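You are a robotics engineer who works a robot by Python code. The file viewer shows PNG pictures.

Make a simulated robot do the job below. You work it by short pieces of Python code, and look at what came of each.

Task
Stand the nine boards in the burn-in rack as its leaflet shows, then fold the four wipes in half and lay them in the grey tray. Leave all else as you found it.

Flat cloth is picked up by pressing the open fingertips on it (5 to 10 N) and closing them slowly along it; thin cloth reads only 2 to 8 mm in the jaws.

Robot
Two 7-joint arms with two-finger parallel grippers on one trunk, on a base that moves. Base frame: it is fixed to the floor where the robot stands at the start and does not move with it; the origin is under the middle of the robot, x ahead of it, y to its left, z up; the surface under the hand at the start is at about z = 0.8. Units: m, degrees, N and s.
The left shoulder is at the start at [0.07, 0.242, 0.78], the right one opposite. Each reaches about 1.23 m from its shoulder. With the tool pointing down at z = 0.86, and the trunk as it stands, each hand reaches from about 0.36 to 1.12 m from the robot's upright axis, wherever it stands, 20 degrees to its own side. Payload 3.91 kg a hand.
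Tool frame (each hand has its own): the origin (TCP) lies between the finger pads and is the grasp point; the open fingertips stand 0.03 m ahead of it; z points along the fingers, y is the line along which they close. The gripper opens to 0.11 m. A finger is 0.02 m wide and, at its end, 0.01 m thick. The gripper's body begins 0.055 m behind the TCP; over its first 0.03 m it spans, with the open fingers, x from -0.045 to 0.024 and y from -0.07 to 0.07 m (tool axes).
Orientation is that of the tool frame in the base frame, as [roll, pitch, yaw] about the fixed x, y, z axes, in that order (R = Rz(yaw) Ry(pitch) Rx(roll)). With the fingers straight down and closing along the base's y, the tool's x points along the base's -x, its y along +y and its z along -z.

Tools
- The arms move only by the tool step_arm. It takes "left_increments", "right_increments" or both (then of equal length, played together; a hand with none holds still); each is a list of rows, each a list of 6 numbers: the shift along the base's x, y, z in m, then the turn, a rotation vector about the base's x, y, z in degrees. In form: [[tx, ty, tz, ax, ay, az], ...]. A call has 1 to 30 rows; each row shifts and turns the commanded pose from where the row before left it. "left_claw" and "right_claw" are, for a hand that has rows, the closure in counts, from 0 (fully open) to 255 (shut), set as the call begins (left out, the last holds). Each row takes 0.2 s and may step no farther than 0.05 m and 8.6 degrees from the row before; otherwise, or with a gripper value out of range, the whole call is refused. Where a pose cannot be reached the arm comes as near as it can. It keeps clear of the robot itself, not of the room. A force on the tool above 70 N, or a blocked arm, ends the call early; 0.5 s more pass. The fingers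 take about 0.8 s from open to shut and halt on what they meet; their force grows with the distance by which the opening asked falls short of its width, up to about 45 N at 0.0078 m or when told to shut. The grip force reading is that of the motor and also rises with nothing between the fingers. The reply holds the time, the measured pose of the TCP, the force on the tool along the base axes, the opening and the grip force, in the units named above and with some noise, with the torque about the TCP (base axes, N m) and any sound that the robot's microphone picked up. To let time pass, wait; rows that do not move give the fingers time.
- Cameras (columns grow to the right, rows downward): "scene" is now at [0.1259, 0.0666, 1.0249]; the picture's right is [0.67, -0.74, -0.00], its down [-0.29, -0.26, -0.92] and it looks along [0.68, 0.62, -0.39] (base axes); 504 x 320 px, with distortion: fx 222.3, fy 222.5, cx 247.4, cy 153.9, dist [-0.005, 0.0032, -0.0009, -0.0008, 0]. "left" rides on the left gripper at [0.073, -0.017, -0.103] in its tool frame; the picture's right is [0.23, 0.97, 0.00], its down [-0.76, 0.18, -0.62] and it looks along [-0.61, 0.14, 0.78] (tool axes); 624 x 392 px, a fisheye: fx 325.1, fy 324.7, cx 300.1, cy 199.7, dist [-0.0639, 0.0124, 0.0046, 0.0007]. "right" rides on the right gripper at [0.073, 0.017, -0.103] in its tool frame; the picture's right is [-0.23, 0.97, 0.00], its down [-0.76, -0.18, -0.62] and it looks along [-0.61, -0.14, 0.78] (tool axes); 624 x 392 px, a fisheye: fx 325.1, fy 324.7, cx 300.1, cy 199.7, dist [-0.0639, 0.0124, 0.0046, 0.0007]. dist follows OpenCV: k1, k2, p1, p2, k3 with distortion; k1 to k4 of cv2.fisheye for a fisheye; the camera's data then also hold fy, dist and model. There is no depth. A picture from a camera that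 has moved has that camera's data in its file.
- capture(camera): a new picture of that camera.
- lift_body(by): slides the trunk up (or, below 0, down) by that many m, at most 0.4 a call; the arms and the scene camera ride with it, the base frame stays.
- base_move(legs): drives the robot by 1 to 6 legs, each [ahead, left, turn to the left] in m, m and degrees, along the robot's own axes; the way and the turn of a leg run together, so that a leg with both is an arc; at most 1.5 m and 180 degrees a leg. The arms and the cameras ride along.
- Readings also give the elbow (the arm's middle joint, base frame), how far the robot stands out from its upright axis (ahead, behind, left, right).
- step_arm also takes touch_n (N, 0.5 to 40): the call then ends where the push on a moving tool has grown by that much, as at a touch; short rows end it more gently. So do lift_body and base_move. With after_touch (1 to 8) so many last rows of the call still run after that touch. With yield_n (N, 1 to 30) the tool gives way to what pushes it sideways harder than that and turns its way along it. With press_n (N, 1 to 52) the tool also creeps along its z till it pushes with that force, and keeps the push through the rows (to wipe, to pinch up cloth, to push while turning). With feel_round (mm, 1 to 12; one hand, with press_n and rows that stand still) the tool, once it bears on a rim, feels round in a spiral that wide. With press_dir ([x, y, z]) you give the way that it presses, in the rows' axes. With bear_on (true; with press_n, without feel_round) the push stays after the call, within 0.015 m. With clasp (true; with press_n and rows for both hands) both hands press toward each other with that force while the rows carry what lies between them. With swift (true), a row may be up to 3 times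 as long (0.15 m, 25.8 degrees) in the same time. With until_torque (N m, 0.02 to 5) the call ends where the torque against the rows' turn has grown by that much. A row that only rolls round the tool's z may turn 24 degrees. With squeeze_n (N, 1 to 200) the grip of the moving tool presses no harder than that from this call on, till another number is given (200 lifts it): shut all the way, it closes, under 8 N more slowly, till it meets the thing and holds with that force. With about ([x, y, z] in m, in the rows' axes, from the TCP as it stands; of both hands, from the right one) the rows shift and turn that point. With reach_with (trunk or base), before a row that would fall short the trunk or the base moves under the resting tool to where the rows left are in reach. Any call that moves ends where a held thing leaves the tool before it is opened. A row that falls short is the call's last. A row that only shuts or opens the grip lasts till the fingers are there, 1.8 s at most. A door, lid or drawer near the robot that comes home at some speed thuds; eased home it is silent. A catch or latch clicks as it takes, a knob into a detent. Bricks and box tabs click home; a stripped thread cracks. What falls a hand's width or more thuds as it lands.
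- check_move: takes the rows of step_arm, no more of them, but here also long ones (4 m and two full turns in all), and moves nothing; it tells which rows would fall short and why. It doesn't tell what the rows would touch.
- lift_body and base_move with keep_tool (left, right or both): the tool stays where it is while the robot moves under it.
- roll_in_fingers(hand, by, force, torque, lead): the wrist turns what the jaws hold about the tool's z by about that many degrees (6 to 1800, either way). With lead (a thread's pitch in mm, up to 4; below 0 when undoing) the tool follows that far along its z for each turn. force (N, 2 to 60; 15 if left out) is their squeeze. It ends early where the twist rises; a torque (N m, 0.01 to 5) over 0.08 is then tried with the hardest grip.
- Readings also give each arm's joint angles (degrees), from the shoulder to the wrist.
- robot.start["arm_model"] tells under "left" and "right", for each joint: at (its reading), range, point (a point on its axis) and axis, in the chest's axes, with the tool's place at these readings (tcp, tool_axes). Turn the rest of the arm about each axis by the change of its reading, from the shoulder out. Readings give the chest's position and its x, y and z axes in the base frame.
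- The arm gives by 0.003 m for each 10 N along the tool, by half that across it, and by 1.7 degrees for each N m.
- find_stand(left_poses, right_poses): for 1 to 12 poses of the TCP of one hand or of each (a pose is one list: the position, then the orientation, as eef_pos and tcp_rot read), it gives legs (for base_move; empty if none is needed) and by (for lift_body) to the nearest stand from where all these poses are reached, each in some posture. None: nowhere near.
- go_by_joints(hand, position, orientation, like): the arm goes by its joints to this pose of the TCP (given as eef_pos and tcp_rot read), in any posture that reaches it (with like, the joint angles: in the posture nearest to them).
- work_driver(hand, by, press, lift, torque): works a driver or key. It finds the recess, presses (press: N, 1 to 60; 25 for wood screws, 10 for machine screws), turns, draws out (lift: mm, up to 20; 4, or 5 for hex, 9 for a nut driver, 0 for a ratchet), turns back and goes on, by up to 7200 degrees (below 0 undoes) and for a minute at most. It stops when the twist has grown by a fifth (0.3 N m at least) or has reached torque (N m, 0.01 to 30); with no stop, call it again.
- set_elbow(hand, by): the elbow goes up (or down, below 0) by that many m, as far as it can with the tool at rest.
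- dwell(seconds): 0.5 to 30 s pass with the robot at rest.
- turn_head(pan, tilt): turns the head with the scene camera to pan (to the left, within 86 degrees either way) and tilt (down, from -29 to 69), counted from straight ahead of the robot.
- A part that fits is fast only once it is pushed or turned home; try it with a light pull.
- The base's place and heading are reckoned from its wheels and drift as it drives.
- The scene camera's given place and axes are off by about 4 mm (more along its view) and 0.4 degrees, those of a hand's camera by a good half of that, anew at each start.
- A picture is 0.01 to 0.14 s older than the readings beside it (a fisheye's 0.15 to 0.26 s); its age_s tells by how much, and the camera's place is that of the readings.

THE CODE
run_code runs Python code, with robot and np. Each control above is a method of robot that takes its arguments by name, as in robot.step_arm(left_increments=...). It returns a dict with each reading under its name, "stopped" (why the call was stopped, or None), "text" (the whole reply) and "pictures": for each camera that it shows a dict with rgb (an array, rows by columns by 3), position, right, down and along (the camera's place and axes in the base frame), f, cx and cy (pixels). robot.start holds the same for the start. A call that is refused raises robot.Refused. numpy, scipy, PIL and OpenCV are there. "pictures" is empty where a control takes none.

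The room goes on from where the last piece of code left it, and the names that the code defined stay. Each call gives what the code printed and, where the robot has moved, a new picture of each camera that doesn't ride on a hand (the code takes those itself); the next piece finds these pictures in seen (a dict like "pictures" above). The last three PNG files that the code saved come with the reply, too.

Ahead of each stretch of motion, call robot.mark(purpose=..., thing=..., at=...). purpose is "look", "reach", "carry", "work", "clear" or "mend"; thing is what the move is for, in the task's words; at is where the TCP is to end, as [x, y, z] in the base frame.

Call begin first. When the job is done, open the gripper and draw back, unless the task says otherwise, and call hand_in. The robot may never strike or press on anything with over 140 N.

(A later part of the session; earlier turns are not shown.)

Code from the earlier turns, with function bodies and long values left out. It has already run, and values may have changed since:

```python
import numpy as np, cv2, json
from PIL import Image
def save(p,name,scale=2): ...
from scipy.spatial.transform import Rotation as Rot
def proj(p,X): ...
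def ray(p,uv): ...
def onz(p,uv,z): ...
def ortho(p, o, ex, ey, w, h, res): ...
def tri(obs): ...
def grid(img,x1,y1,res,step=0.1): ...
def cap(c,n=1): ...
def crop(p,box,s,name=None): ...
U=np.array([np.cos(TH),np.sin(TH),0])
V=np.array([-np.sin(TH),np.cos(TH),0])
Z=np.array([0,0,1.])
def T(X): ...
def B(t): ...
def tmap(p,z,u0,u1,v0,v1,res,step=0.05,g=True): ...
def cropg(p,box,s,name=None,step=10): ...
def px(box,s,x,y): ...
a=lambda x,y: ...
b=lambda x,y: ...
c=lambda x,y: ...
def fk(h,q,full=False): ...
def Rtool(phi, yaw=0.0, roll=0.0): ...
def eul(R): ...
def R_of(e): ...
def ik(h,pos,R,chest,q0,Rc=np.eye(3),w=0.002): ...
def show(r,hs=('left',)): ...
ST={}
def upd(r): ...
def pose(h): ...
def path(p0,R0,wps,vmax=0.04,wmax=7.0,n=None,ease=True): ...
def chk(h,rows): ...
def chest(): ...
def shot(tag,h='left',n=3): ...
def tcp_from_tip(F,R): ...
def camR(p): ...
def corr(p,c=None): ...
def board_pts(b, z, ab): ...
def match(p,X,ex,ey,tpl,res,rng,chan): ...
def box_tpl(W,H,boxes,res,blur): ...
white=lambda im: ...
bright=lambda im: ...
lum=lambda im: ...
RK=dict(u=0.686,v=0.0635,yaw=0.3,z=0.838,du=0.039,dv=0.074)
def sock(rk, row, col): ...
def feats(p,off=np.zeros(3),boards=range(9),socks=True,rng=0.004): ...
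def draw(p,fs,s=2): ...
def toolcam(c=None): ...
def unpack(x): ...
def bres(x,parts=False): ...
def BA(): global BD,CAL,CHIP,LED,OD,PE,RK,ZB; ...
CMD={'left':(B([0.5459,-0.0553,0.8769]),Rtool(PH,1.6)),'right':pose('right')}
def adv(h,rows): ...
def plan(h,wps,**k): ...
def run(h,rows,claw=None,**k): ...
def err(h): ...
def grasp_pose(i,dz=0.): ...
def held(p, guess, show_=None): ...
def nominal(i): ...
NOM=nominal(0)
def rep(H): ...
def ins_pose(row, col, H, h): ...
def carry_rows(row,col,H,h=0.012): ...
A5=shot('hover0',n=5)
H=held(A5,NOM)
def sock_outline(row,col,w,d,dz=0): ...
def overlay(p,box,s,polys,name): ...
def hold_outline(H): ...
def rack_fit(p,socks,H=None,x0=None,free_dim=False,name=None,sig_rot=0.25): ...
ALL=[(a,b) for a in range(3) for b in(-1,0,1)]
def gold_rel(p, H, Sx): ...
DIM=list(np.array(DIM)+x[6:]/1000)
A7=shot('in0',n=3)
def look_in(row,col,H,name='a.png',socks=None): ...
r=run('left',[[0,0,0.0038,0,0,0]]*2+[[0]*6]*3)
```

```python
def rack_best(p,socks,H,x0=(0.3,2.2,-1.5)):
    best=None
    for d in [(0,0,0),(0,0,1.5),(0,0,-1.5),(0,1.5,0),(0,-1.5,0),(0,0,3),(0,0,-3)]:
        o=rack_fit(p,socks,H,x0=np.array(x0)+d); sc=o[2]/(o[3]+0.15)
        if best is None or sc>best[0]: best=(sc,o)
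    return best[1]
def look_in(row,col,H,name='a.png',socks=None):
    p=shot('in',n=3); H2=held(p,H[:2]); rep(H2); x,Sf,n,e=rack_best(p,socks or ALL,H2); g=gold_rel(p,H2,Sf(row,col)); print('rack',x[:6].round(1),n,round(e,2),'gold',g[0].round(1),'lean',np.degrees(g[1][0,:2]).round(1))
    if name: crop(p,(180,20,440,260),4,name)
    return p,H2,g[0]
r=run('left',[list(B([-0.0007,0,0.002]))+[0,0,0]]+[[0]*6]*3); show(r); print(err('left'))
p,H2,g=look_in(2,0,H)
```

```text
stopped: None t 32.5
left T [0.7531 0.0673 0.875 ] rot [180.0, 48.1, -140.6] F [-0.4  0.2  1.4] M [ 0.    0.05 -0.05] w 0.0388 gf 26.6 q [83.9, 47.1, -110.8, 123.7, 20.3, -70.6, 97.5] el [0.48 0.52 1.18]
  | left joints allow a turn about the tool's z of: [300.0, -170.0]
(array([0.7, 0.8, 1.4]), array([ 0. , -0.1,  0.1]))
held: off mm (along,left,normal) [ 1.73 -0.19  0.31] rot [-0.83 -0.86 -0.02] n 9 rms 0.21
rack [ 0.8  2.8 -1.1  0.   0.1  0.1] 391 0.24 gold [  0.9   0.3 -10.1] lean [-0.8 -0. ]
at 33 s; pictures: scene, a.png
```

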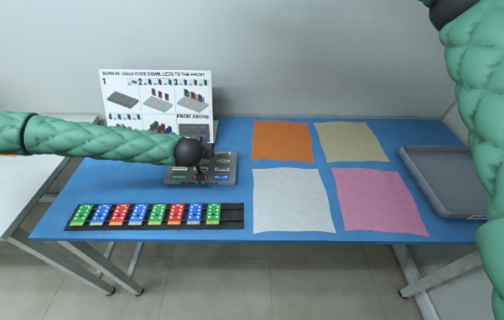

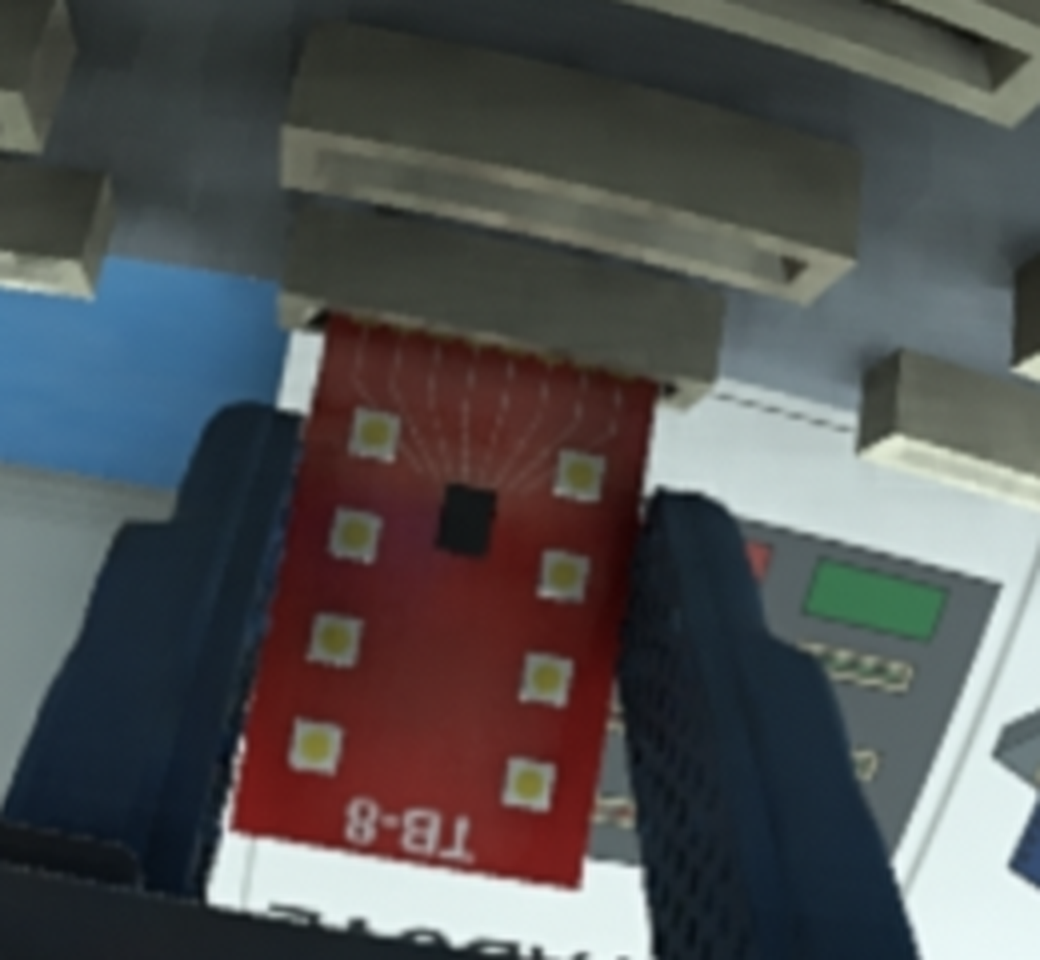

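```python
x,Sf,n,e=rack_best(A5,ALL,H,x0=(2,2.6,-3)); q=corr(A5)
ims=[]
for (r_,c_) in [(1,1),(2,-1)]:
    S_=Sf(r_,c_); o=S_-U*DIM[1]/2+V*0.035+Z*0.004
    im=ortho(q,o,-V,-Z,0.07,0.024,0.00007)
    for mm in range(0,20,2):
        j=int((0.004+mm/1000)/0.00007); cv2.line(im,(0,j),(160,j),(255,255,0),1); cv2.putText(im,str(mm),(2,j-2),0,0.4,(255,255,0),1)
    ims.append(im)
Image.fromarray(np.vstack(ims)).save('a.png')
im=crop(A5,(420,140,530,245),10).rotate(180); im.save('b.png')
im=crop(A7,(330,150,540,275),7).rotate(180); im.save('c.png')
```

```text
at 33 s; pictures: a.png, b.png, c.png
```

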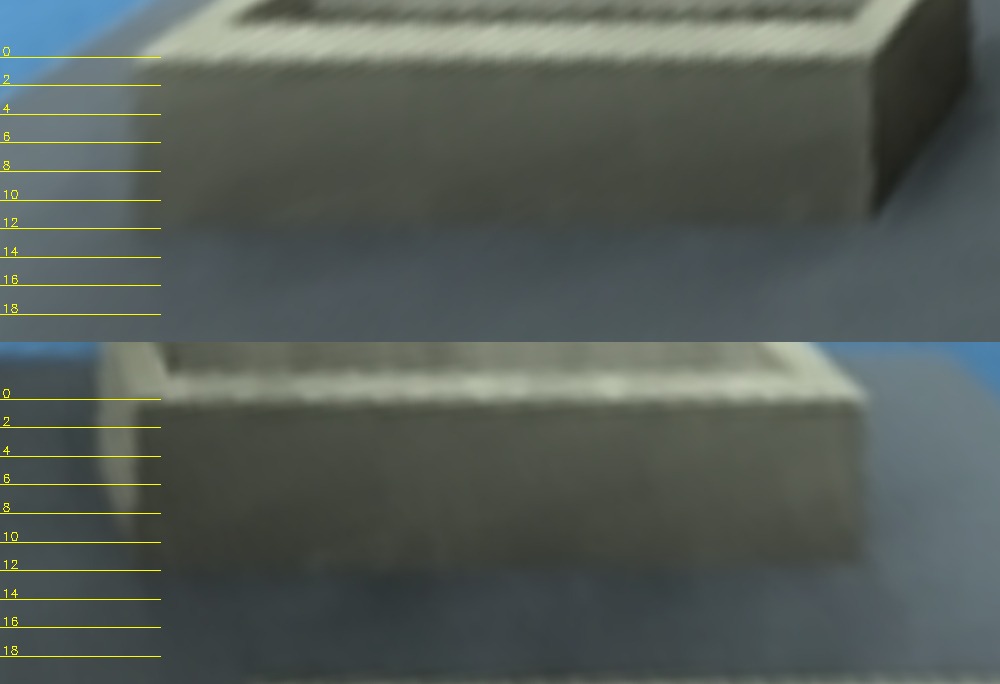

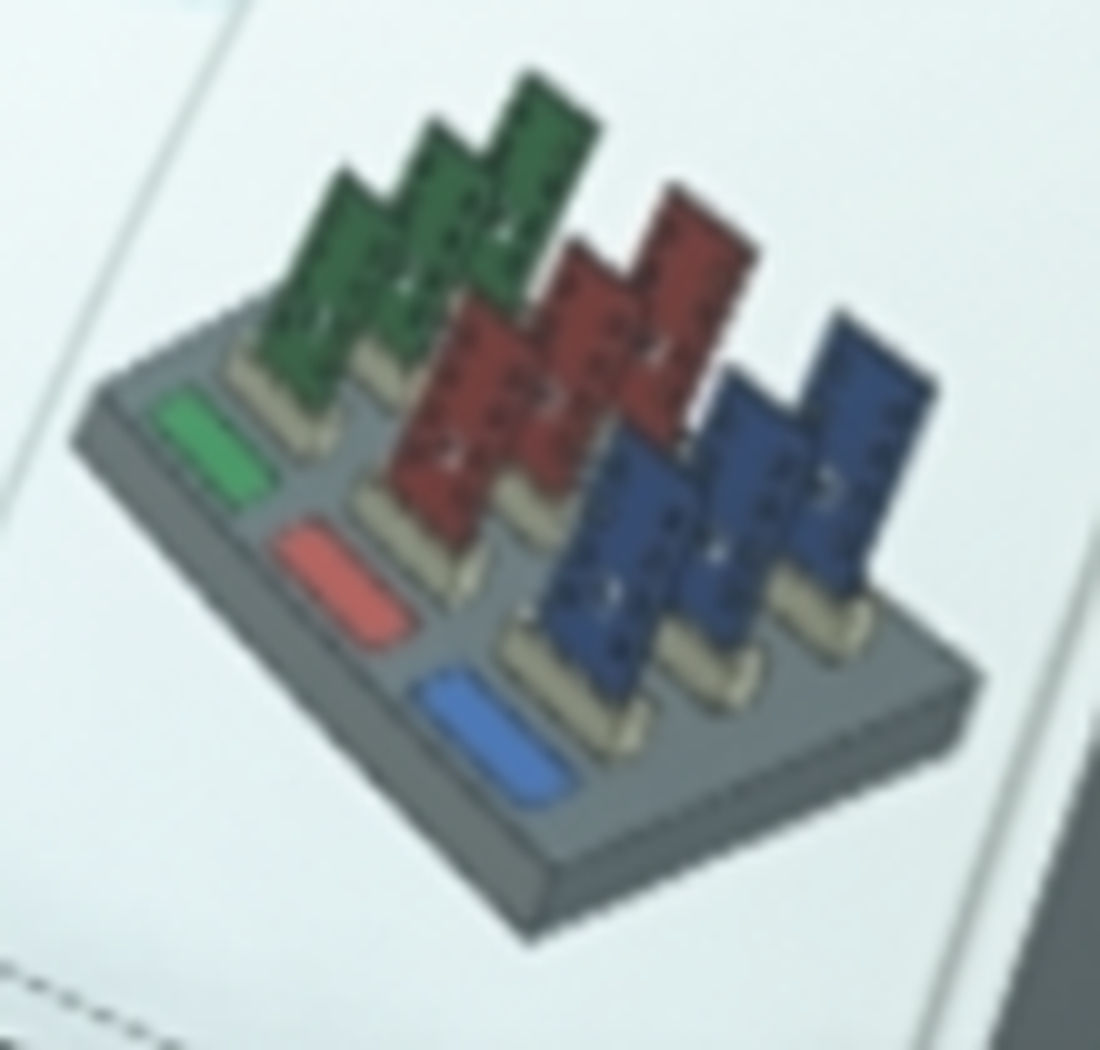

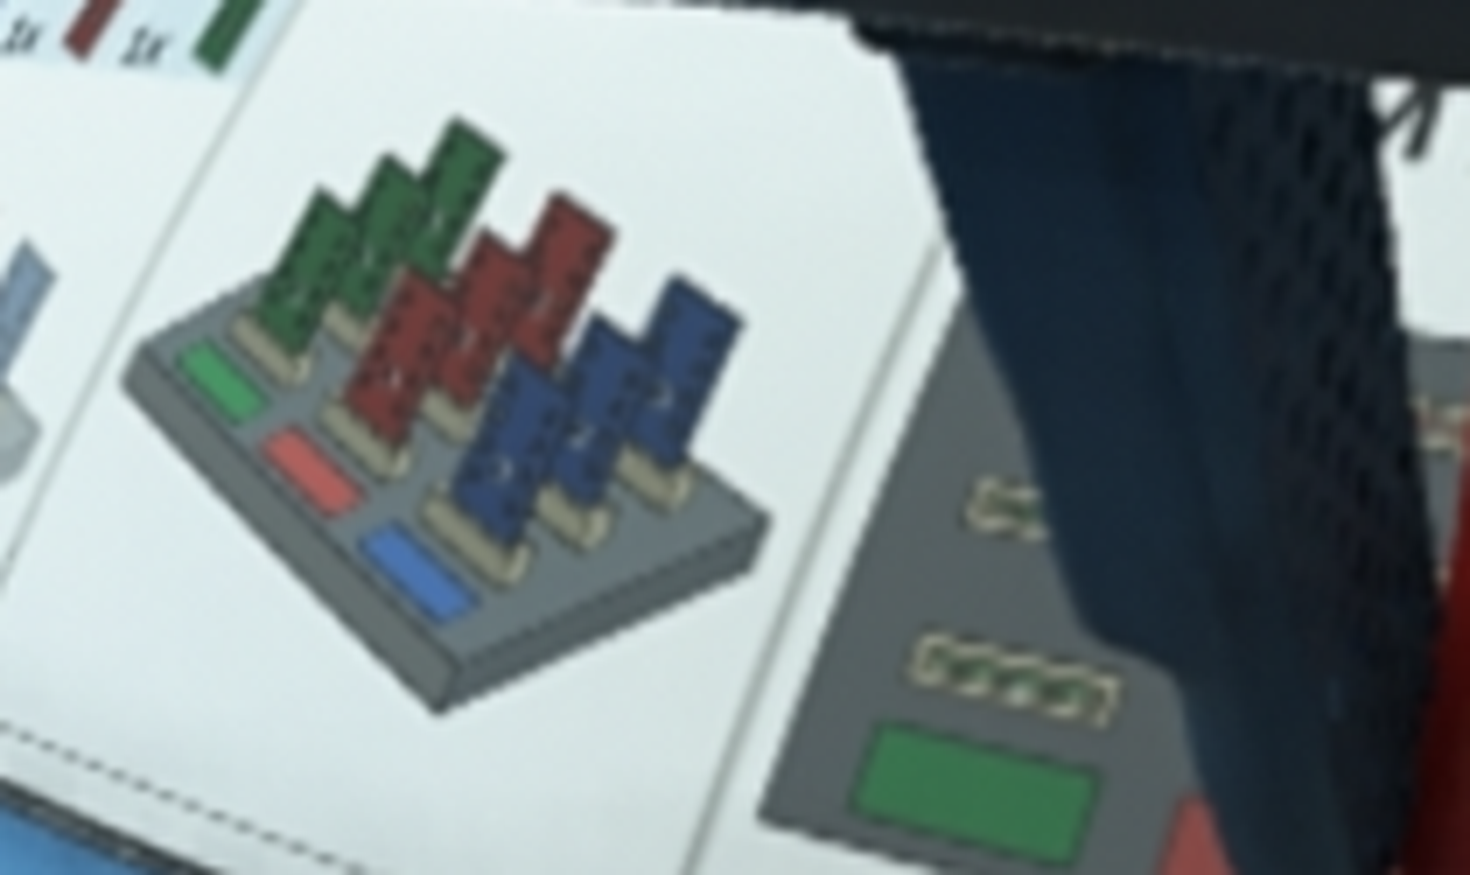

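```python
robot.mark(purpose='work',thing='red board',at=B([0.7524,0.0665,0.8712]).tolist())
r=run('left',[[0,0,-0.0025,0,0,0]]*2+[[0]*6]); show(r)
p,H2,g=look_in(2,0,H,name=None)
print('model seat',T(ins_pose(2,0,H2,-0.012)[0]))
RK.update(du=0.04,dv=0.075)
OFF_INS=B([0.7524,0.0665,0.8712])-ins_pose(2,0,(H2[0],NOM[1]),-0.012)[0]; print(T(OFF_INS))
OFF_PICK=B([0,0.002,0])
def to_pick_rows(i,dz=0.014):
    p0,R0=CMD['left']; p1,R1=grasp_pose(i,dz); p1=p1+OFF_PICK
    def Rm(s): return Rot.from_rotvec(Rot.from_matrix(R1@R0.T).as_rotvec()*s).as_matrix()@R0
    a=p0-R0[:,2]*0.03+Z*0.01
    mid=(a+p1)/2; mid[2]=0.925
    return plan('left',[(a,R0),(mid,Rm(0.5)),(p1+Z*0.025+U*0.004,Rm(0.97)),(p1,R1)],vmax=0.035)
def release(name):
    p0,R0=CMD['left']
    robot.mark(purpose='clear',thing=name,at=(p0-R0[:,2]*0.03+Z*0.01).tolist())
    return run('left',np.zeros((1,6)),claw=142)
r=release('red board'); show(r)
rows=to_pick_rows(1); print(len(rows)); chk('left',rows)
robot.mark(purpose='reach',thing='green board',at=(grasp_pose(1)[0]+OFF_PICK).tolist())
r=run('left',rows); show(r)
p=shot('pre1'); save(p,'a.png')
g0=(NOM[0]-NOM[1][:,2]*0.014,NOM[1]); Hp=held(p,g0); rep(Hp)
crop(cap('scene',3),(140,110,280,240),7,'b.png')
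```

```text
stopped: None t 33.4
left T [0.7517 0.0681 0.8721] rot [179.9, 48.4, -140.6] F [-1.2  1.7  8.7] M [ 0.05 -0.11  0.  ] w 0.0388 gf 26.5 q [84.3, 46.9, -111.7, 123.6, 19.7, -70.5, 98.3] el [0.48 0.52 1.18]
  | left joints allow a turn about the tool's z of: [300.0, -170.0]
held: off mm (along,left,normal) [ 1.73 -0.2   0.31] rot [-0.63 -0.82 -0.01] n 9 rms 0.24
rack [0.5 2.4 0.  0.  0.2 0. ] 397 0.24 gold [  0.9   0.1 -12.3] lean [-1.2 -0. ]
model seat [0.7515 0.0648 0.873 ]
[ 0.0012  0.0015 -0.0016]
stopped: None t 34.6
left T [0.752  0.0679 0.8719] rot [-179.9, 48.2, -140.5] F [-0.1 -0.9 -1.1] M [-0.04 -0.02  0.  ] w 0.0491 gf 0.1 q [84.3, 46.9, -111.5, 123.7, 19.9, -70.4, 98.2] el [0.48 0.52 1.18]
  | left joints allow a turn about the tool's z of: [300.0, -170.0]
18
every row is in reach
stopped: None t 38.8
left T [0.5414 0.0043 0.8481] rot [179.5, -42.0, -138.9] F [-0.9 -0.8 -0.4] M [-0.   -0.04  0.02] w 0.0491 gf 0.1 q [80.7, 39.5, -106.1, 114.9, 114.4, -84.3, 71.8] el [0.53 0.47 1.15]
  | left joints allow a turn about the tool's z of: [250.0, -120.0]
held: off mm (along,left,normal) [  1.27  -1.31 -13.07] rot [ 0.03  1.45 -0.17] n 6 rms 0.13
at 39 s; pictures: scene, a.png, b.png
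```

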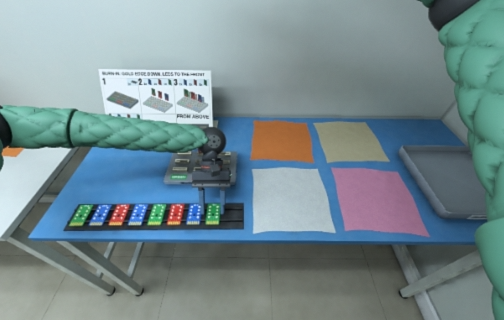

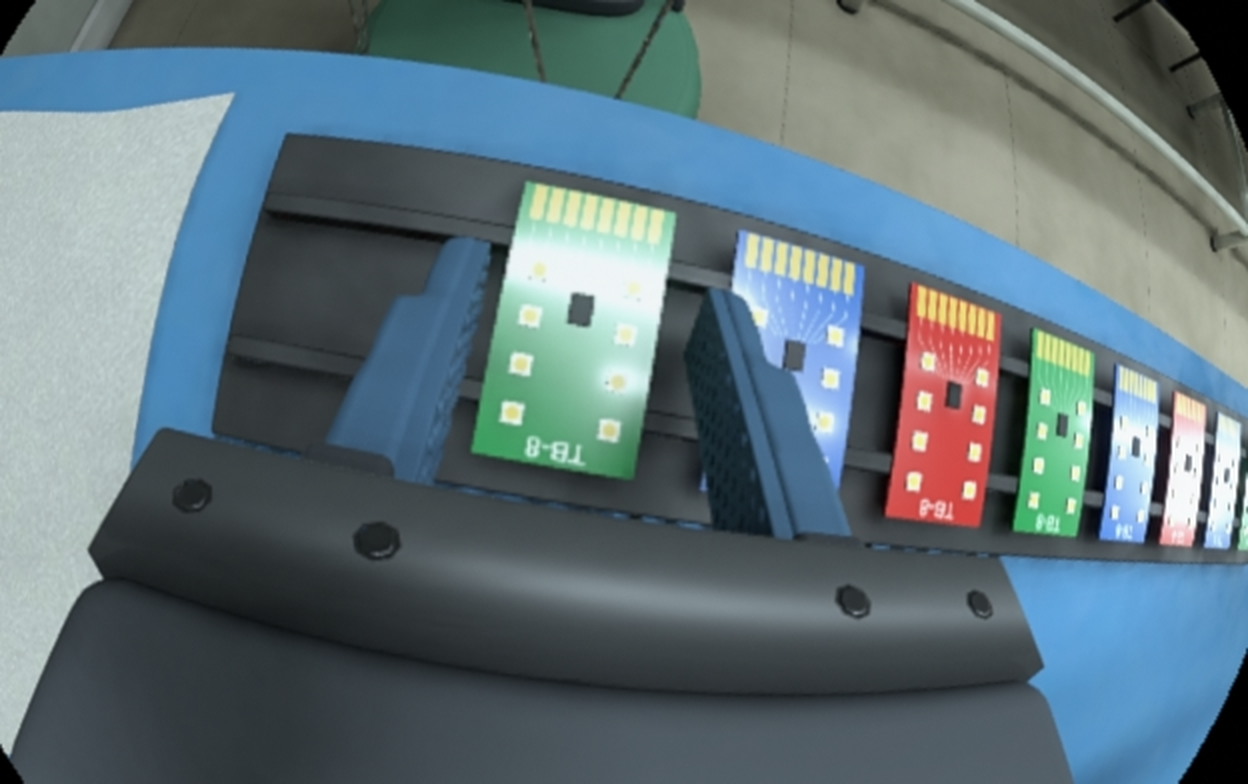

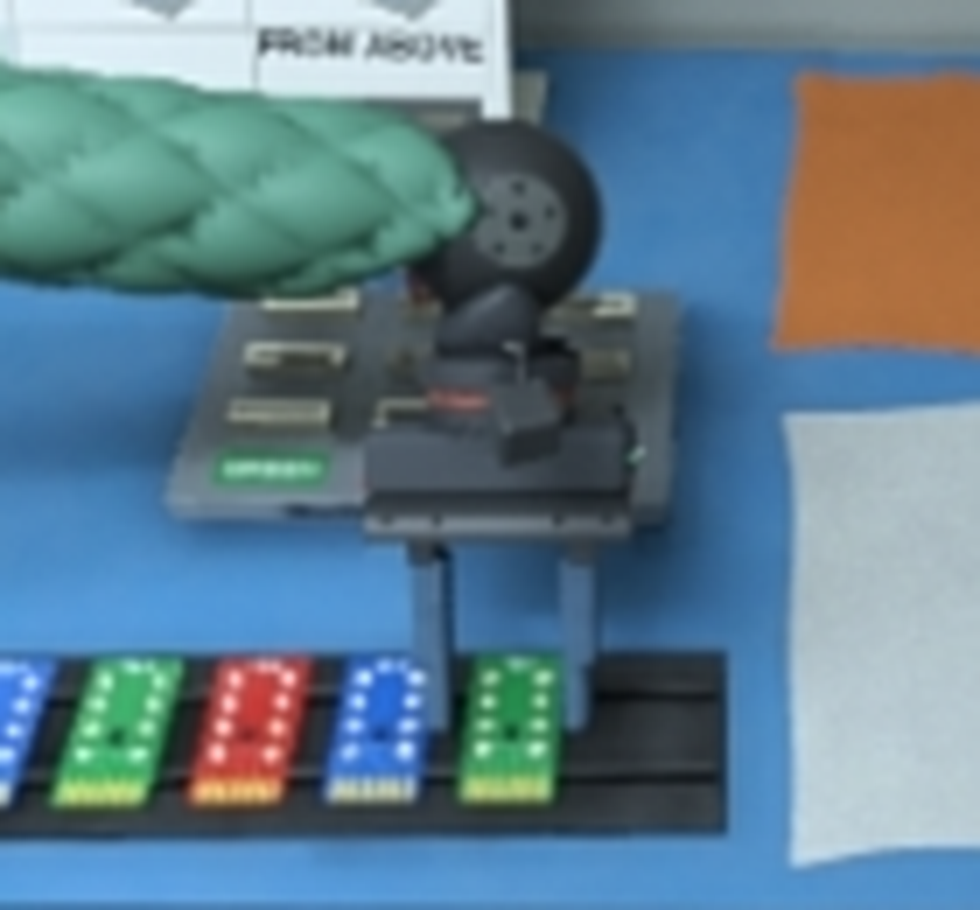

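```python
NAMES=['red','green','blue','red','green','blue','red','blue','green']; COL={'red':0,'green':1,'blue':-1}
HN=(NOM[0]+NOM[1]@np.array([0.0015,-0.0002,0.0003]),NOM[1])
def pick(i,Hp):
    d=NOM[1].T@(Hp[0]-NOM[0]); assert abs(d[1])<0.004 and abs(d[0]-0.0015)<0.004 and abs(d[2]+0.014)<0.004,d
    p0,R0=CMD['left']
    tgt=p0+B([np.clip(d[0]-0.0015,-.002,.002)*0.7,d[1]+0.0002,-0.014+0.5*np.clip(d[2]+0.014,-.002,.002)])
    r=run('left',plan('left',[(tgt,R0)],n=3)); assert not r['stopped']
    f=T(r['left_wrist_force']); assert abs(f).max()<5,f
    r=run('left',np.zeros((1,6)),claw=255,squeeze_n=30); assert 0.036<r['left_width']<0.041,r['left_width']
    return r
def carry(i,row,h=0.007):
    col=COL[NAMES[i]]
    p0,R0=CMD['left']; p1,R1=ins_pose(row,col,HN,h); p1=p1+OFF_INS
    def Rm(s): return Rot.from_rotvec(Rot.from_matrix(R1@R0.T).as_rotvec()*s).as_matrix()@R0
    mid=(p0+p1)/2; mid[2]=p1[2]+0.025
    rows=plan('left',[(p0+Z*0.03,Rm(0.03)),(mid,Rm(0.6)),(p1+Z*0.016-U*0.006,Rm(0.99)),(p1,R1)],vmax=0.03)
    c=robot.check_move(left_increments=rows.tolist()); assert 'every row' in c['text'],c['text']
    robot.mark(purpose='carry',thing=NAMES[i]+' board',at=(p1-Z*(h+0.012)).tolist())
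    r=run('left',np.r_[rows,np.zeros((1,6))]); show(r); assert not r['stopped']
    return look_in(row,col,HN)
r=pick(1,Hp); show(r)
p,H,g=carry(1,2); save(p,'b.png')
```

```text
stopped: None t 40.7
left T [0.5423 0.0025 0.836 ] rot [179.8, -42.1, -138.9] F [0.7 0.2 2.3] M [0.04 0.05 0.  ] w 0.039 gf 26.4 q [80.5, 38.9, -107.1, 114.1, 114.1, -83.4, 71.1] el [0.53 0.46 1.14]
  | left joints allow a turn about the tool's z of: [250.0, -120.0]
stopped: None t 44.3
left T [0.7541 0.1403 0.8899] rot [-179.8, 48.1, -140.1] F [ 0.8 -0.3 -0.1] M [ 0.02 -0.04  0.02] w 0.039 gf 26.8 q [85.2, 55.9, -110.4, 125.3, 21.0, -65.3, 92.7] el [0.42 0.58 1.19]
  | left joints allow a turn about the tool's z of: [290.0, -180.0]
held: off mm (along,left,normal) [ 1.45 -0.2  -0.55] rot [-0.38  0.54 -0.01] n 9 rms 0.15
rack [ 3.9  1.5 -5.2 -0.1 -0.4  0.1] 260 0.23 gold [-0.2  0.3 11.1] lean [0.4 0.2]
at 44 s; pictures: scene, a.png, b.png
```

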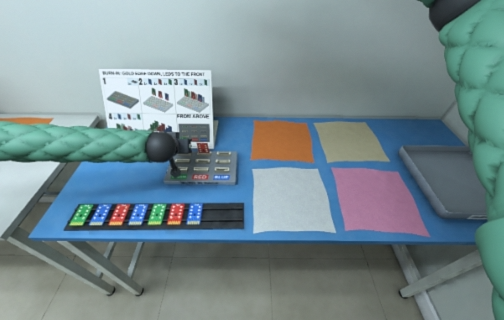

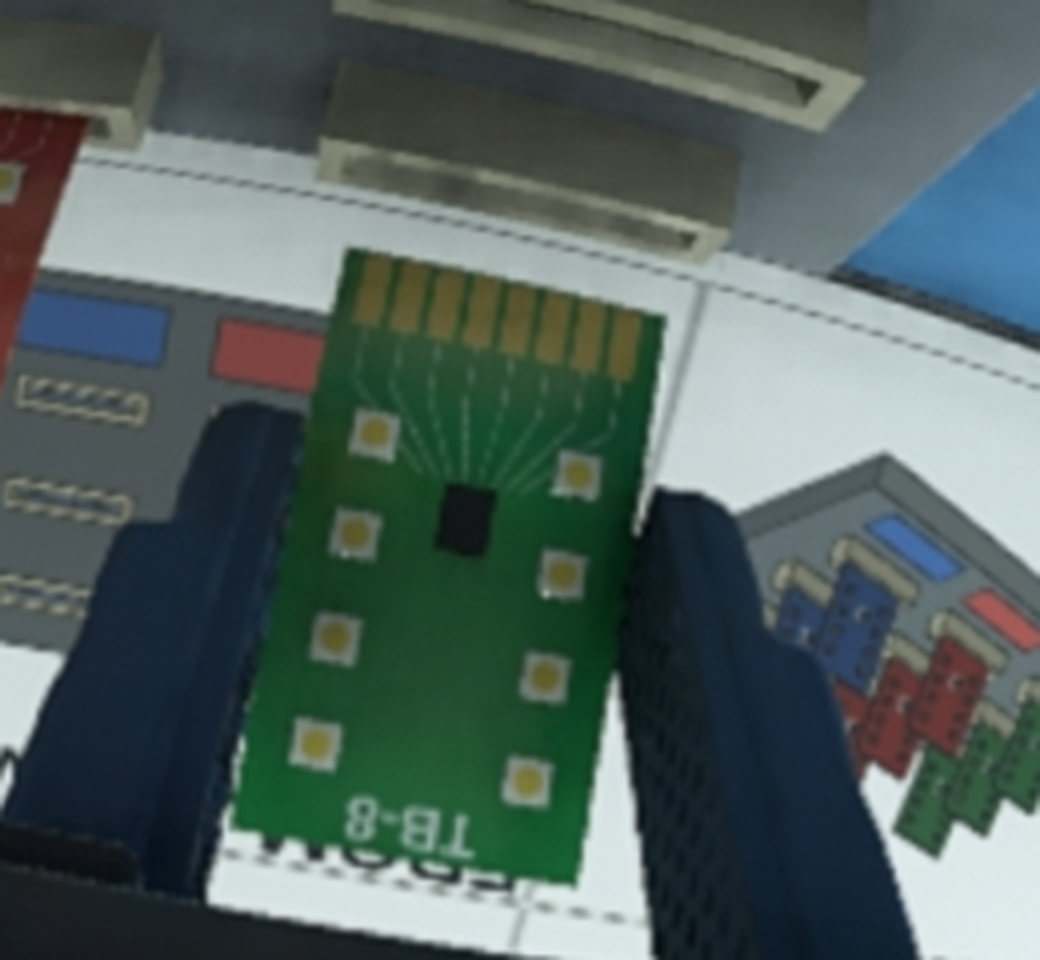

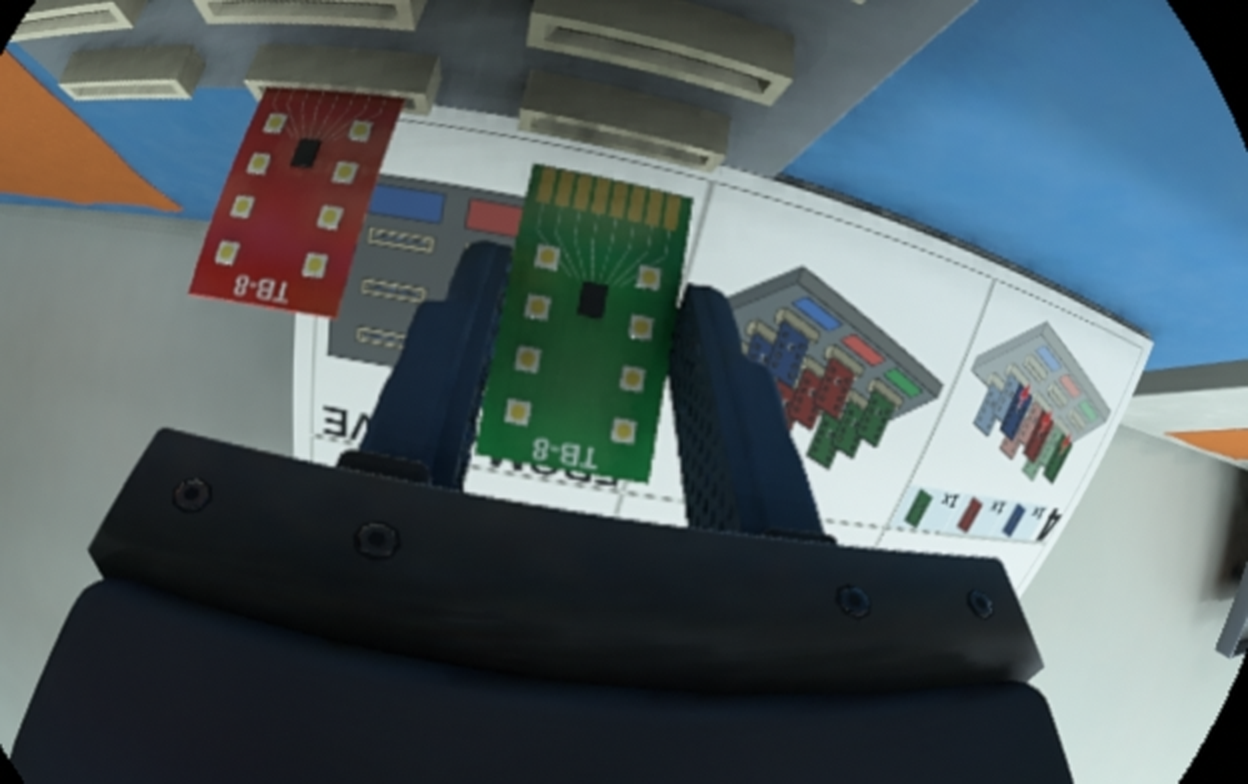

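```python
r=upd(robot.dwell(seconds=0.5)); show(r); print(err('left'))
p,H,g=look_in(2,1,HN)
```

```text
stopped: None t 44.8
left T [0.7538 0.1399 0.8901] rot [-179.8, 48.1, -140.1] F [0.9 0.5 0.2] M [ 0.    0.   -0.03] w 0.039 gf 26.5 q [85.2, 55.9, -110.4, 125.3, 21.1, -65.2, 92.7] el [0.42 0.58 1.19]
(array([ 1.7, -1.6, -0.3]), array([-0.15, -0.1 ,  0.33]))
held: off mm (along,left,normal) [ 1.44 -0.2  -0.5 ] rot [-0.93 -0.19 -0.1 ] n 9 rms 0.17
rack [ 2.3  1.4 -0.2 -0.1 -0.   0.1] 275 0.24 gold [1.7 0.1 6.4] lean [-0.3  0.1]
at 45 s; pictures: scene, a.png
```

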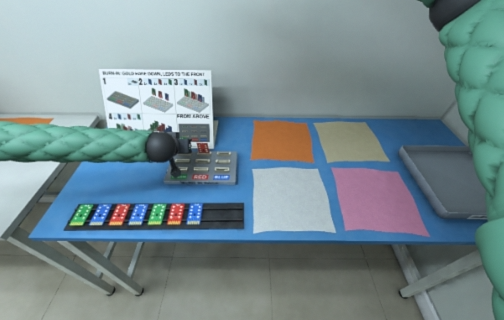

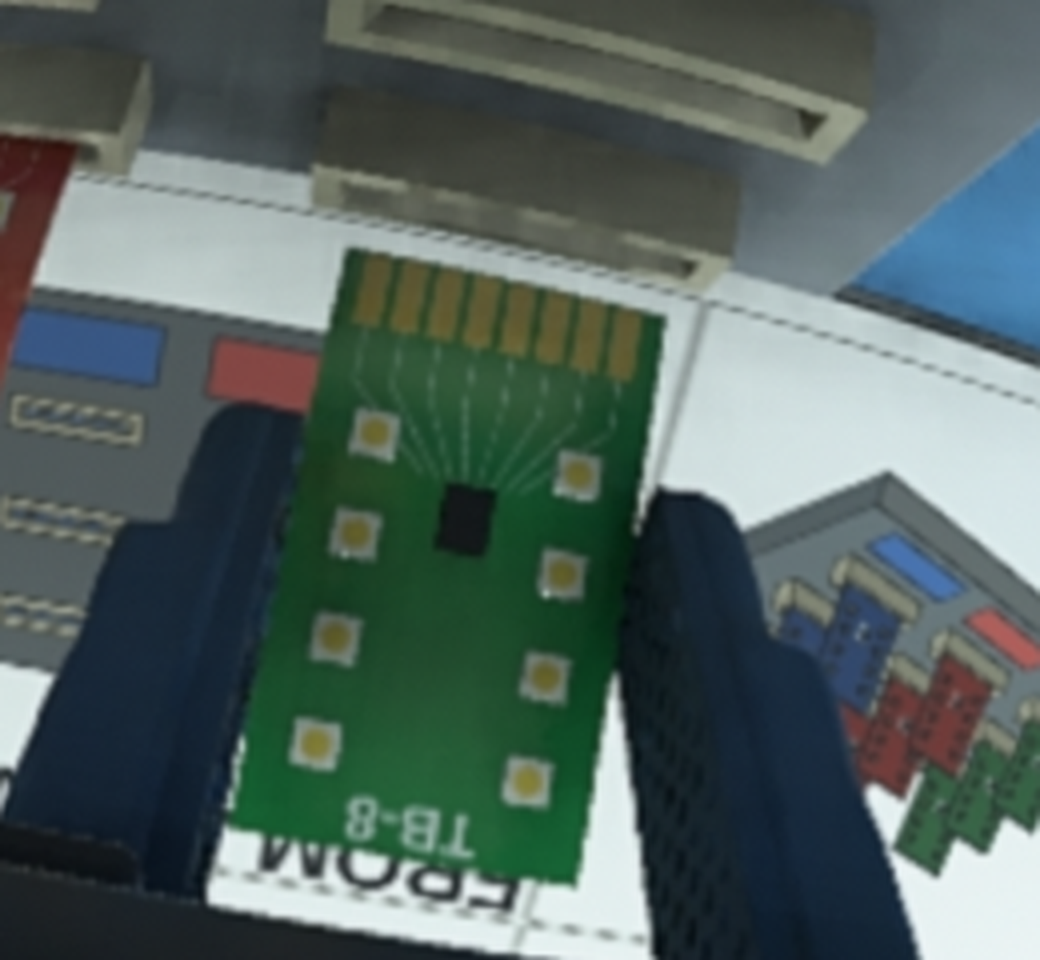

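```python
def insert(i,row,H,g):
    col=COL[NAMES[i]]; assert abs(g[0])<5 and abs(g[1])<4 and 2<g[2]<14,g
    lat=B([(0.5-g[0])/1000,-g[1]/1000,0]); dz=(g[2]+12.3+2.5)/1000
    first=min(0.002,(g[2]-1.5)/2000); n=int(np.ceil((dz-2*first)/0.0035))
    rows=[list(lat*0.7-Z*first)+[0,0,0],list(lat*0.3-Z*first)+[0,0,0]]+[[0,0,-(dz-2*first)/n,0,0,0]]*n+[[0]*6]*2
    r=run('left',rows,touch_n=14); show(r)
    return look_in(row,col,H)
p,H2,g2=insert(1,2,H,g)
```

```text
stopped: None t 46.8
left T [0.7503 0.141  0.8721] rot [-179.8, 48.4, -140.1] F [-1.2 -1.   8.1] M [ 0.02 -0.1   0.  ] w 0.039 gf 26.8 q [83.9, 55.4, -111.3, 124.5, 18.6, -64.6, 94.2] el [0.42 0.57 1.18]
  | left joints allow a turn about the tool's z of: [290.0, -180.0]
held: off mm (along,left,normal) [ 1.44 -0.19 -0.61] rot [-0.97 -0.38 -0.06] n 9 rms 0.19
rack [ 0.5  0.9 -2.7 -0.1  0.2 -0. ] 298 0.23 gold [  0.5  -0.  -12.2] lean [-0.7  0.1]
at 47 s; pictures: scene, a.png
```

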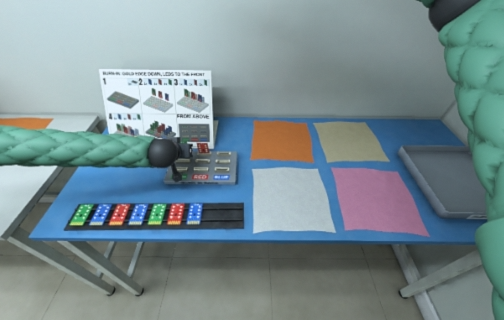

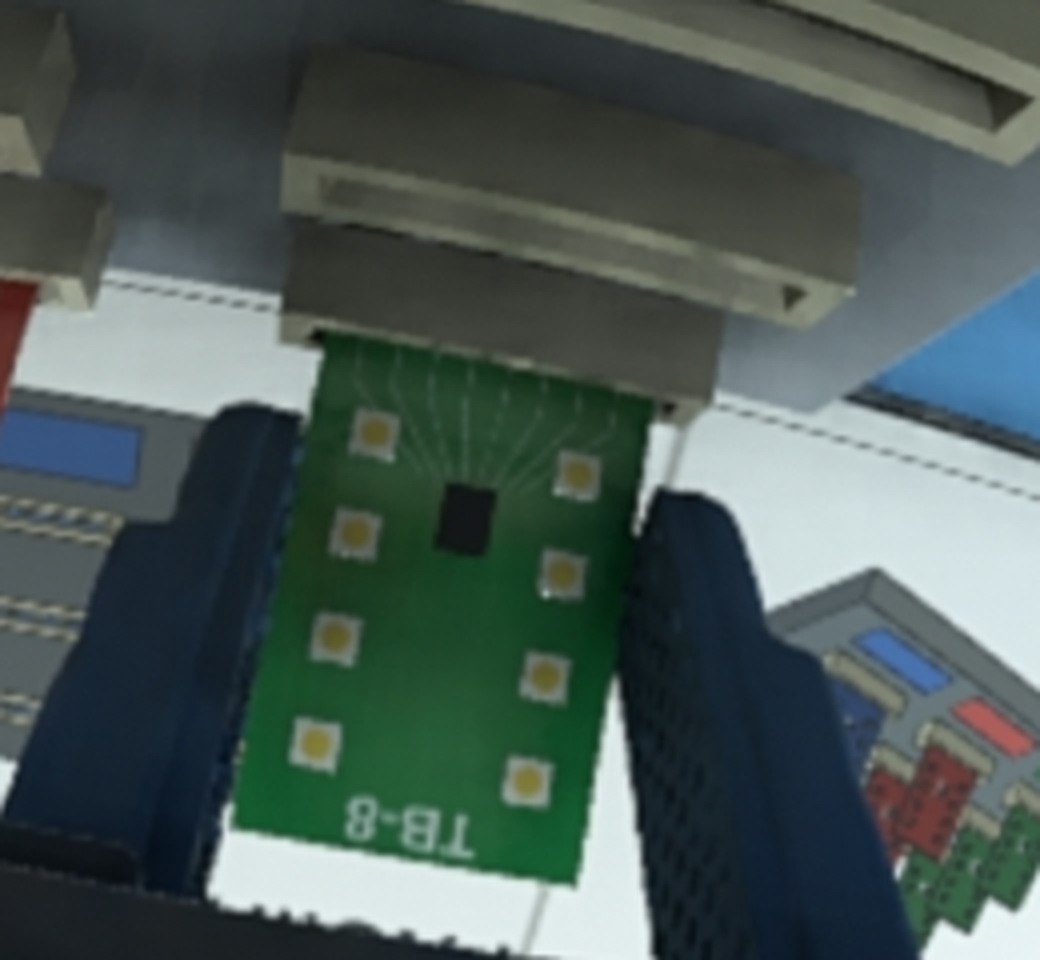

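```python
def blend(h,a=0.6):
    p,R=pose(h); pc,Rc_=CMD[h]
    CMD[h]=(pc+a*(p-pc),Rot.from_rotvec(a*Rot.from_matrix(R@Rc_.T).as_rotvec()).as_matrix()@Rc_)
OFF_PICK=B([0.0007,0.0012,0])
def carry(i,row,h=0.007):
    col=COL[NAMES[i]]
    p0,R0=CMD['left']; p1,R1=ins_pose(row,col,HN,h); p1=p1+OFF_INS
    def Rm(s): return Rot.from_rotvec(Rot.from_matrix(R1@R0.T).as_rotvec()*s).as_matrix()@R0
    mid=(p0+p1)/2; mid[2]=p1[2]+0.025; mid=mid+V*((p1-mid)@V)*0.4-U*0.012
    rows=plan('left',[(p0+Z*0.03,Rm(0.03)),(mid,Rm(0.6)),(p1+Z*0.014-U*0.008,Rm(0.99)),(p1,R1)],vmax=0.03)
    c=robot.check_move(left_increments=rows.tolist()); assert 'every row' in c['text'],c['text']
    robot.mark(purpose='carry',thing=NAMES[i]+' board',at=(p1-Z*(h+0.012)).tolist())
    r=run('left',np.r_[rows,np.zeros((3,6))]); show(r); assert not r['stopped']; print(err('left')); blend('left')
    return look_in(row,col,HN)
def approach(i):
    rows=to_pick_rows(i); c=robot.check_move(left_increments=rows.tolist()); assert 'every row' in c['text'],c['text']
    robot.mark(purpose='reach',thing=NAMES[i]+' board',at=(grasp_pose(i)[0]+OFF_PICK).tolist())
    r=run('left',np.r_[rows,np.zeros((2,6))]); show(r); assert not r['stopped']; print(err('left')); blend('left')
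    p=shot('pre'); Hp=held(p,g0); rep(Hp); save(p,'b.png'); assert Hp[2]>=4
    return Hp
def to_pick_rows(i,dz=0.014):
    p0,R0=CMD['left']; p1,R1=grasp_pose(i,dz); p1=p1+OFF_PICK
    def Rm(s): return Rot.from_rotvec(Rot.from_matrix(R1@R0.T).as_rotvec()*s).as_matrix()@R0
    a=p0-R0[:,2]*0.03+Z*0.01
    mid=(a+p1)/2; mid[2]=0.92; mid=mid-U*0.015
    return plan('left',[(a,R0),(mid,Rm(0.45)),(p1+Z*0.02+U*0.002,Rm(0.97)),(p1,R1)],vmax=0.035)
release('green board')
Hp=approach(2); pick(2,Hp); p,H,g=carry(2,2); save(p,'c.png')
```

```text
stopped: None t 52.0
left T [0.5412 0.0617 0.8499] rot [-180.0, -42.1, -139.4] F [0.5 0.3 0. ] M [ 0.01  0.02 -0.01] w 0.049 gf 0.0 q [83.3, 44.9, -109.3, 116.4, 114.6, -84.9, 66.9] el [0.5  0.51 1.17]
  | left joints allow a turn about the tool's z of: [240.0, -120.0]
(array([ 0.9, -0. ,  0.9]), array([-0.  ,  0.1 , -0.15]))
held: off mm (along,left,normal) [  0.08  -0.16 -14.61] rot [-1.9   1.21  0.27] n 5 rms 0.06
stopped: None t 57.7
left T [ 0.7527 -0.0083  0.8901] rot [-179.7, 48.1, -140.2] F [ 1.1 -0.2  0.1] M [-0.    0.03  0.  ] w 0.039 gf 26.5 q [88.1, 37.9, -113.6, 122.5, 23.9, -75.0, 103.7] el [0.54 0.45 1.2 ]
  | left joints allow a turn about the tool's z of: [300.0, -160.0]
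(array([-0. ,  0.2, -0.3]), array([-0.21, -0.1 ,  0.15]))
held: off mm (along,left,normal) [ 1.66 -0.21  0.02] rot [-0.73 -0.28  0.12] n 9 rms 0.22
rack [ 1.   2.6 -0.3 -0.   0.1  0. ] 372 0.24 gold [0.2 0.2 5.7] lean [-0.4  0.4]
at 58 s; pictures: scene, b.png, a.png, c.png
```

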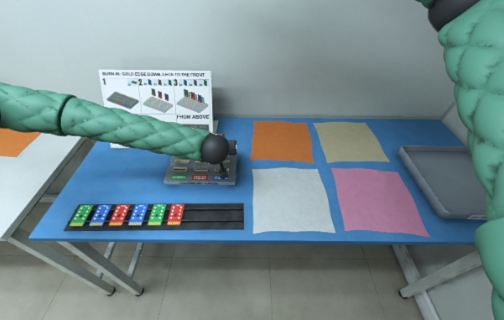

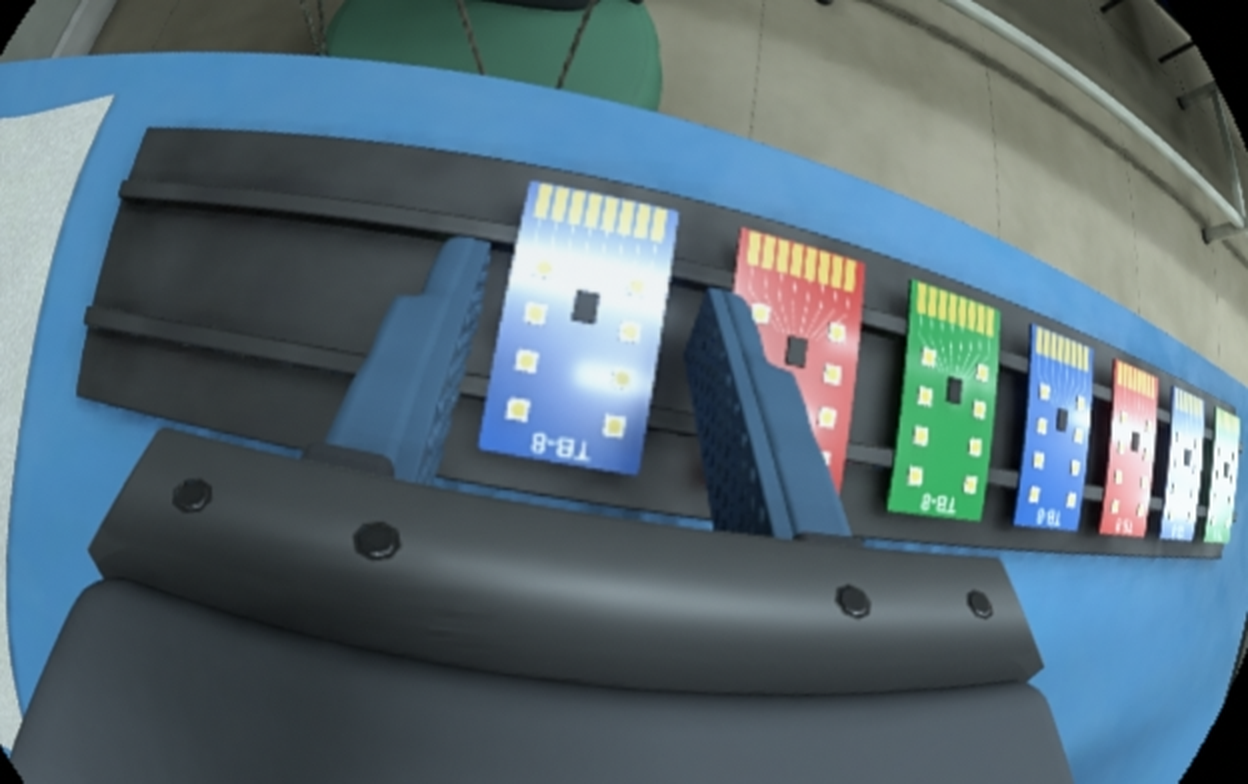

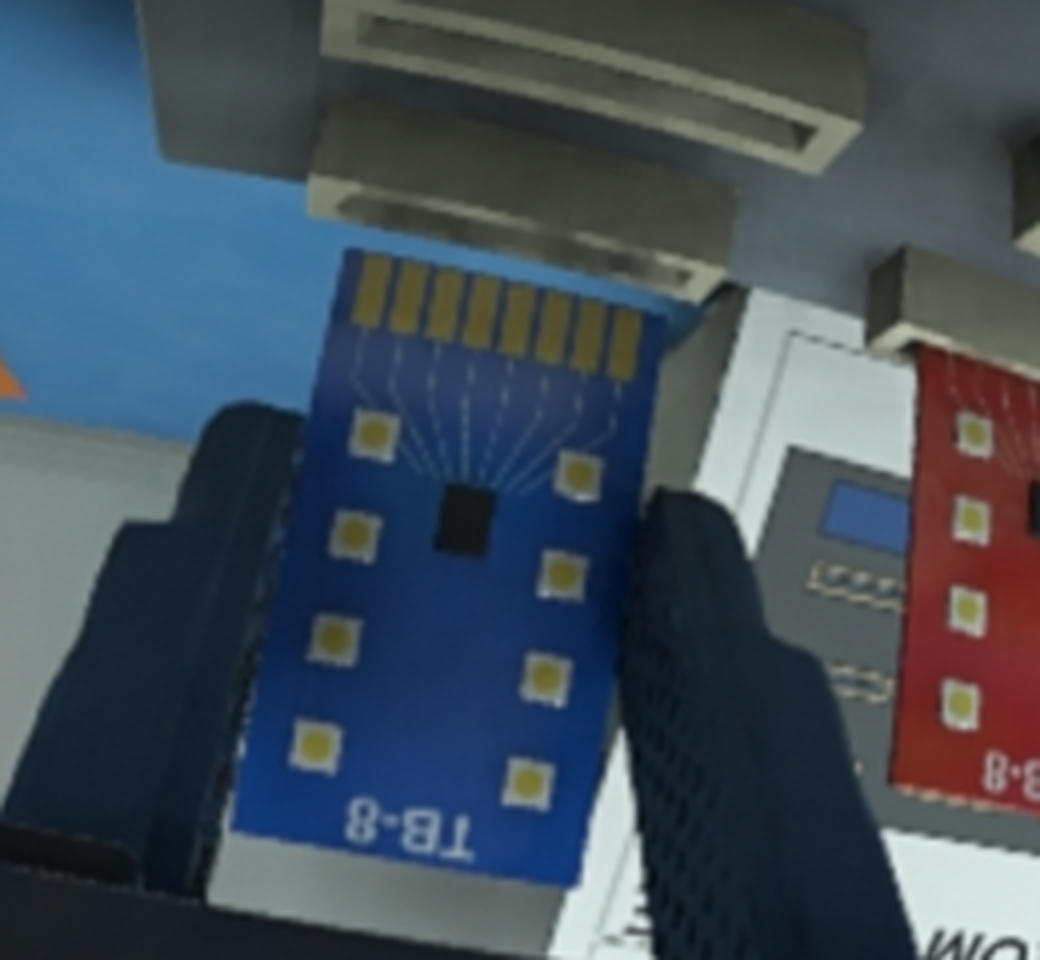

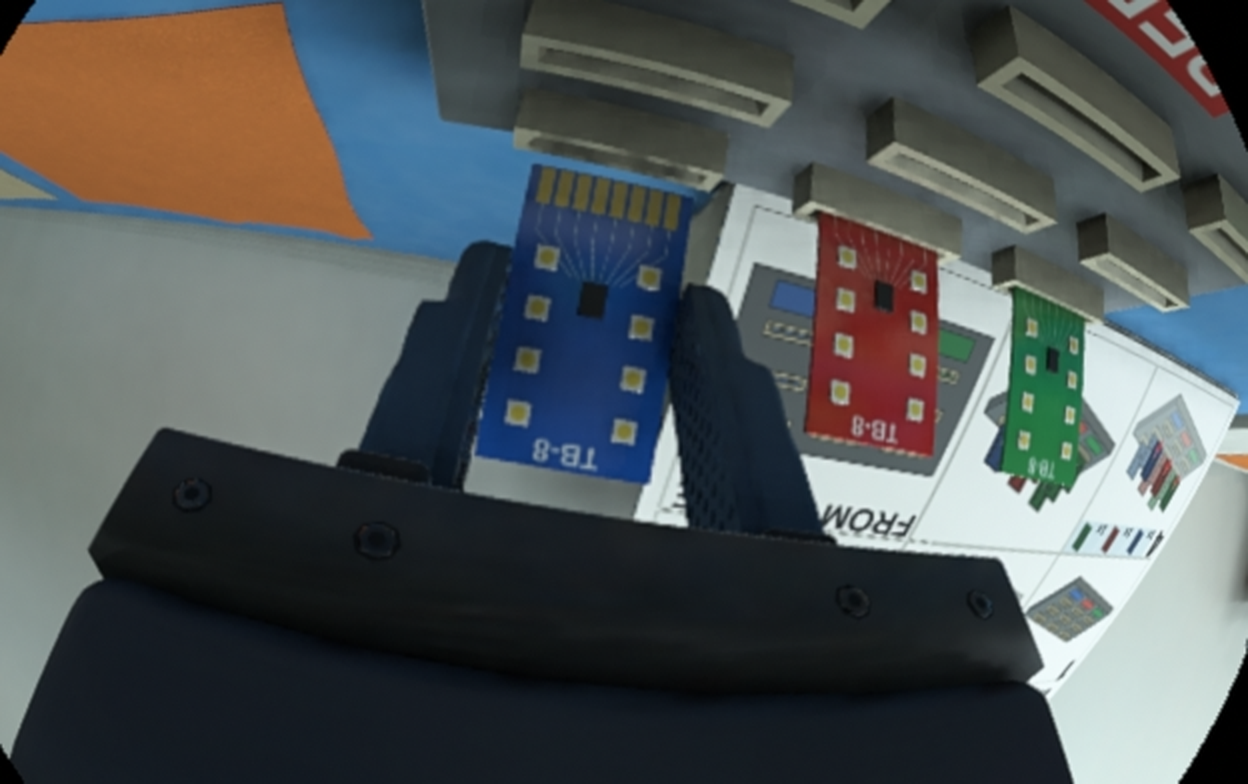

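```python
def seated(g,r=None): assert -13.3<g[2]<-11.4 and T(ST['left_wrist_force'])[2]>2.5,(g,ST['left_wrist_force'])
p,H2,g2=insert(2,2,H,g); seated(g2); release('blue board')
Hp=approach(3); pick(3,Hp); p,H,g=carry(3,1); save(p,'c.png')
```

```text
stopped: None t 59.7
left T [ 0.7531 -0.0093  0.8717] rot [-179.8, 48.2, -140.2] F [0.1 0.1 5.5] M [ 0.09 -0.06 -0.03] w 0.039 gf 26.6 q [87.3, 37.3, -114.6, 121.7, 22.4, -74.7, 104.7] el [0.54 0.45 1.19]
  | left joints allow a turn about the tool's z of: [300.0, -160.0]
held: off mm (along,left,normal) [ 1.64 -0.19 -0.25] rot [-0.45 -0.79  0.09] n 9 rms 0.28
rack [-0.1  1.9 -0.9  0.   0.1  0.2] 368 0.24 gold [  0.8  -0.8 -12.1] lean [-1.   0.2]
stopped: None t 64.9
left T [0.5378 0.1195 0.8489] rot [-179.9, -42.1, -139.7] F [-0.4  1.1 -0.5] M [-0.04  0.    0.02] w 0.0488 gf 0.2 q [87.1, 49.9, -114.1, 117.4, 114.6, -84.9, 61.8] el [0.47 0.54 1.19]
  | left joints allow a turn about the tool's z of: [240.0, -120.0]
(array([-0.9, -0.3, -0.1]), array([-0.08,  0.1 , -0.38]))
held: off mm (along,left,normal) [  1.46   0.2  -13.31] rot [-1.57 -0.55  0.24] n 4 rms 0.04
stopped: None t 71.0
left T [0.7134 0.0665 0.8894] rot [-179.4, 47.8, -140.2] F [-0.4 -0.  -0.2] M [-0.01  0.01 -0.01] w 0.0388 gf 26.7 q [87.9, 48.0, -114.8, 129.3, 20.4, -73.1, 101.3] el [0.48 0.53 1.2 ]
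  | left joints allow a turn about the tool's z of: [300.0, -170.0]
(array([ 1. ,  0.1, -1. ]), array([-0.42,  0.2 , -0.07]))
held: off mm (along,left,normal) [ 1.49 -0.21  0.47] rot [-1.39 -0.44  0.01] n 9 rms 0.22
rack [ 0.1  2.4 -1.4 -0.   0.1 -0. ] 408 0.25 gold [0.7 0.3 5.9] lean [-0.3  0.4]
at 71 s; pictures: scene, b.png, a.png, c.png
```

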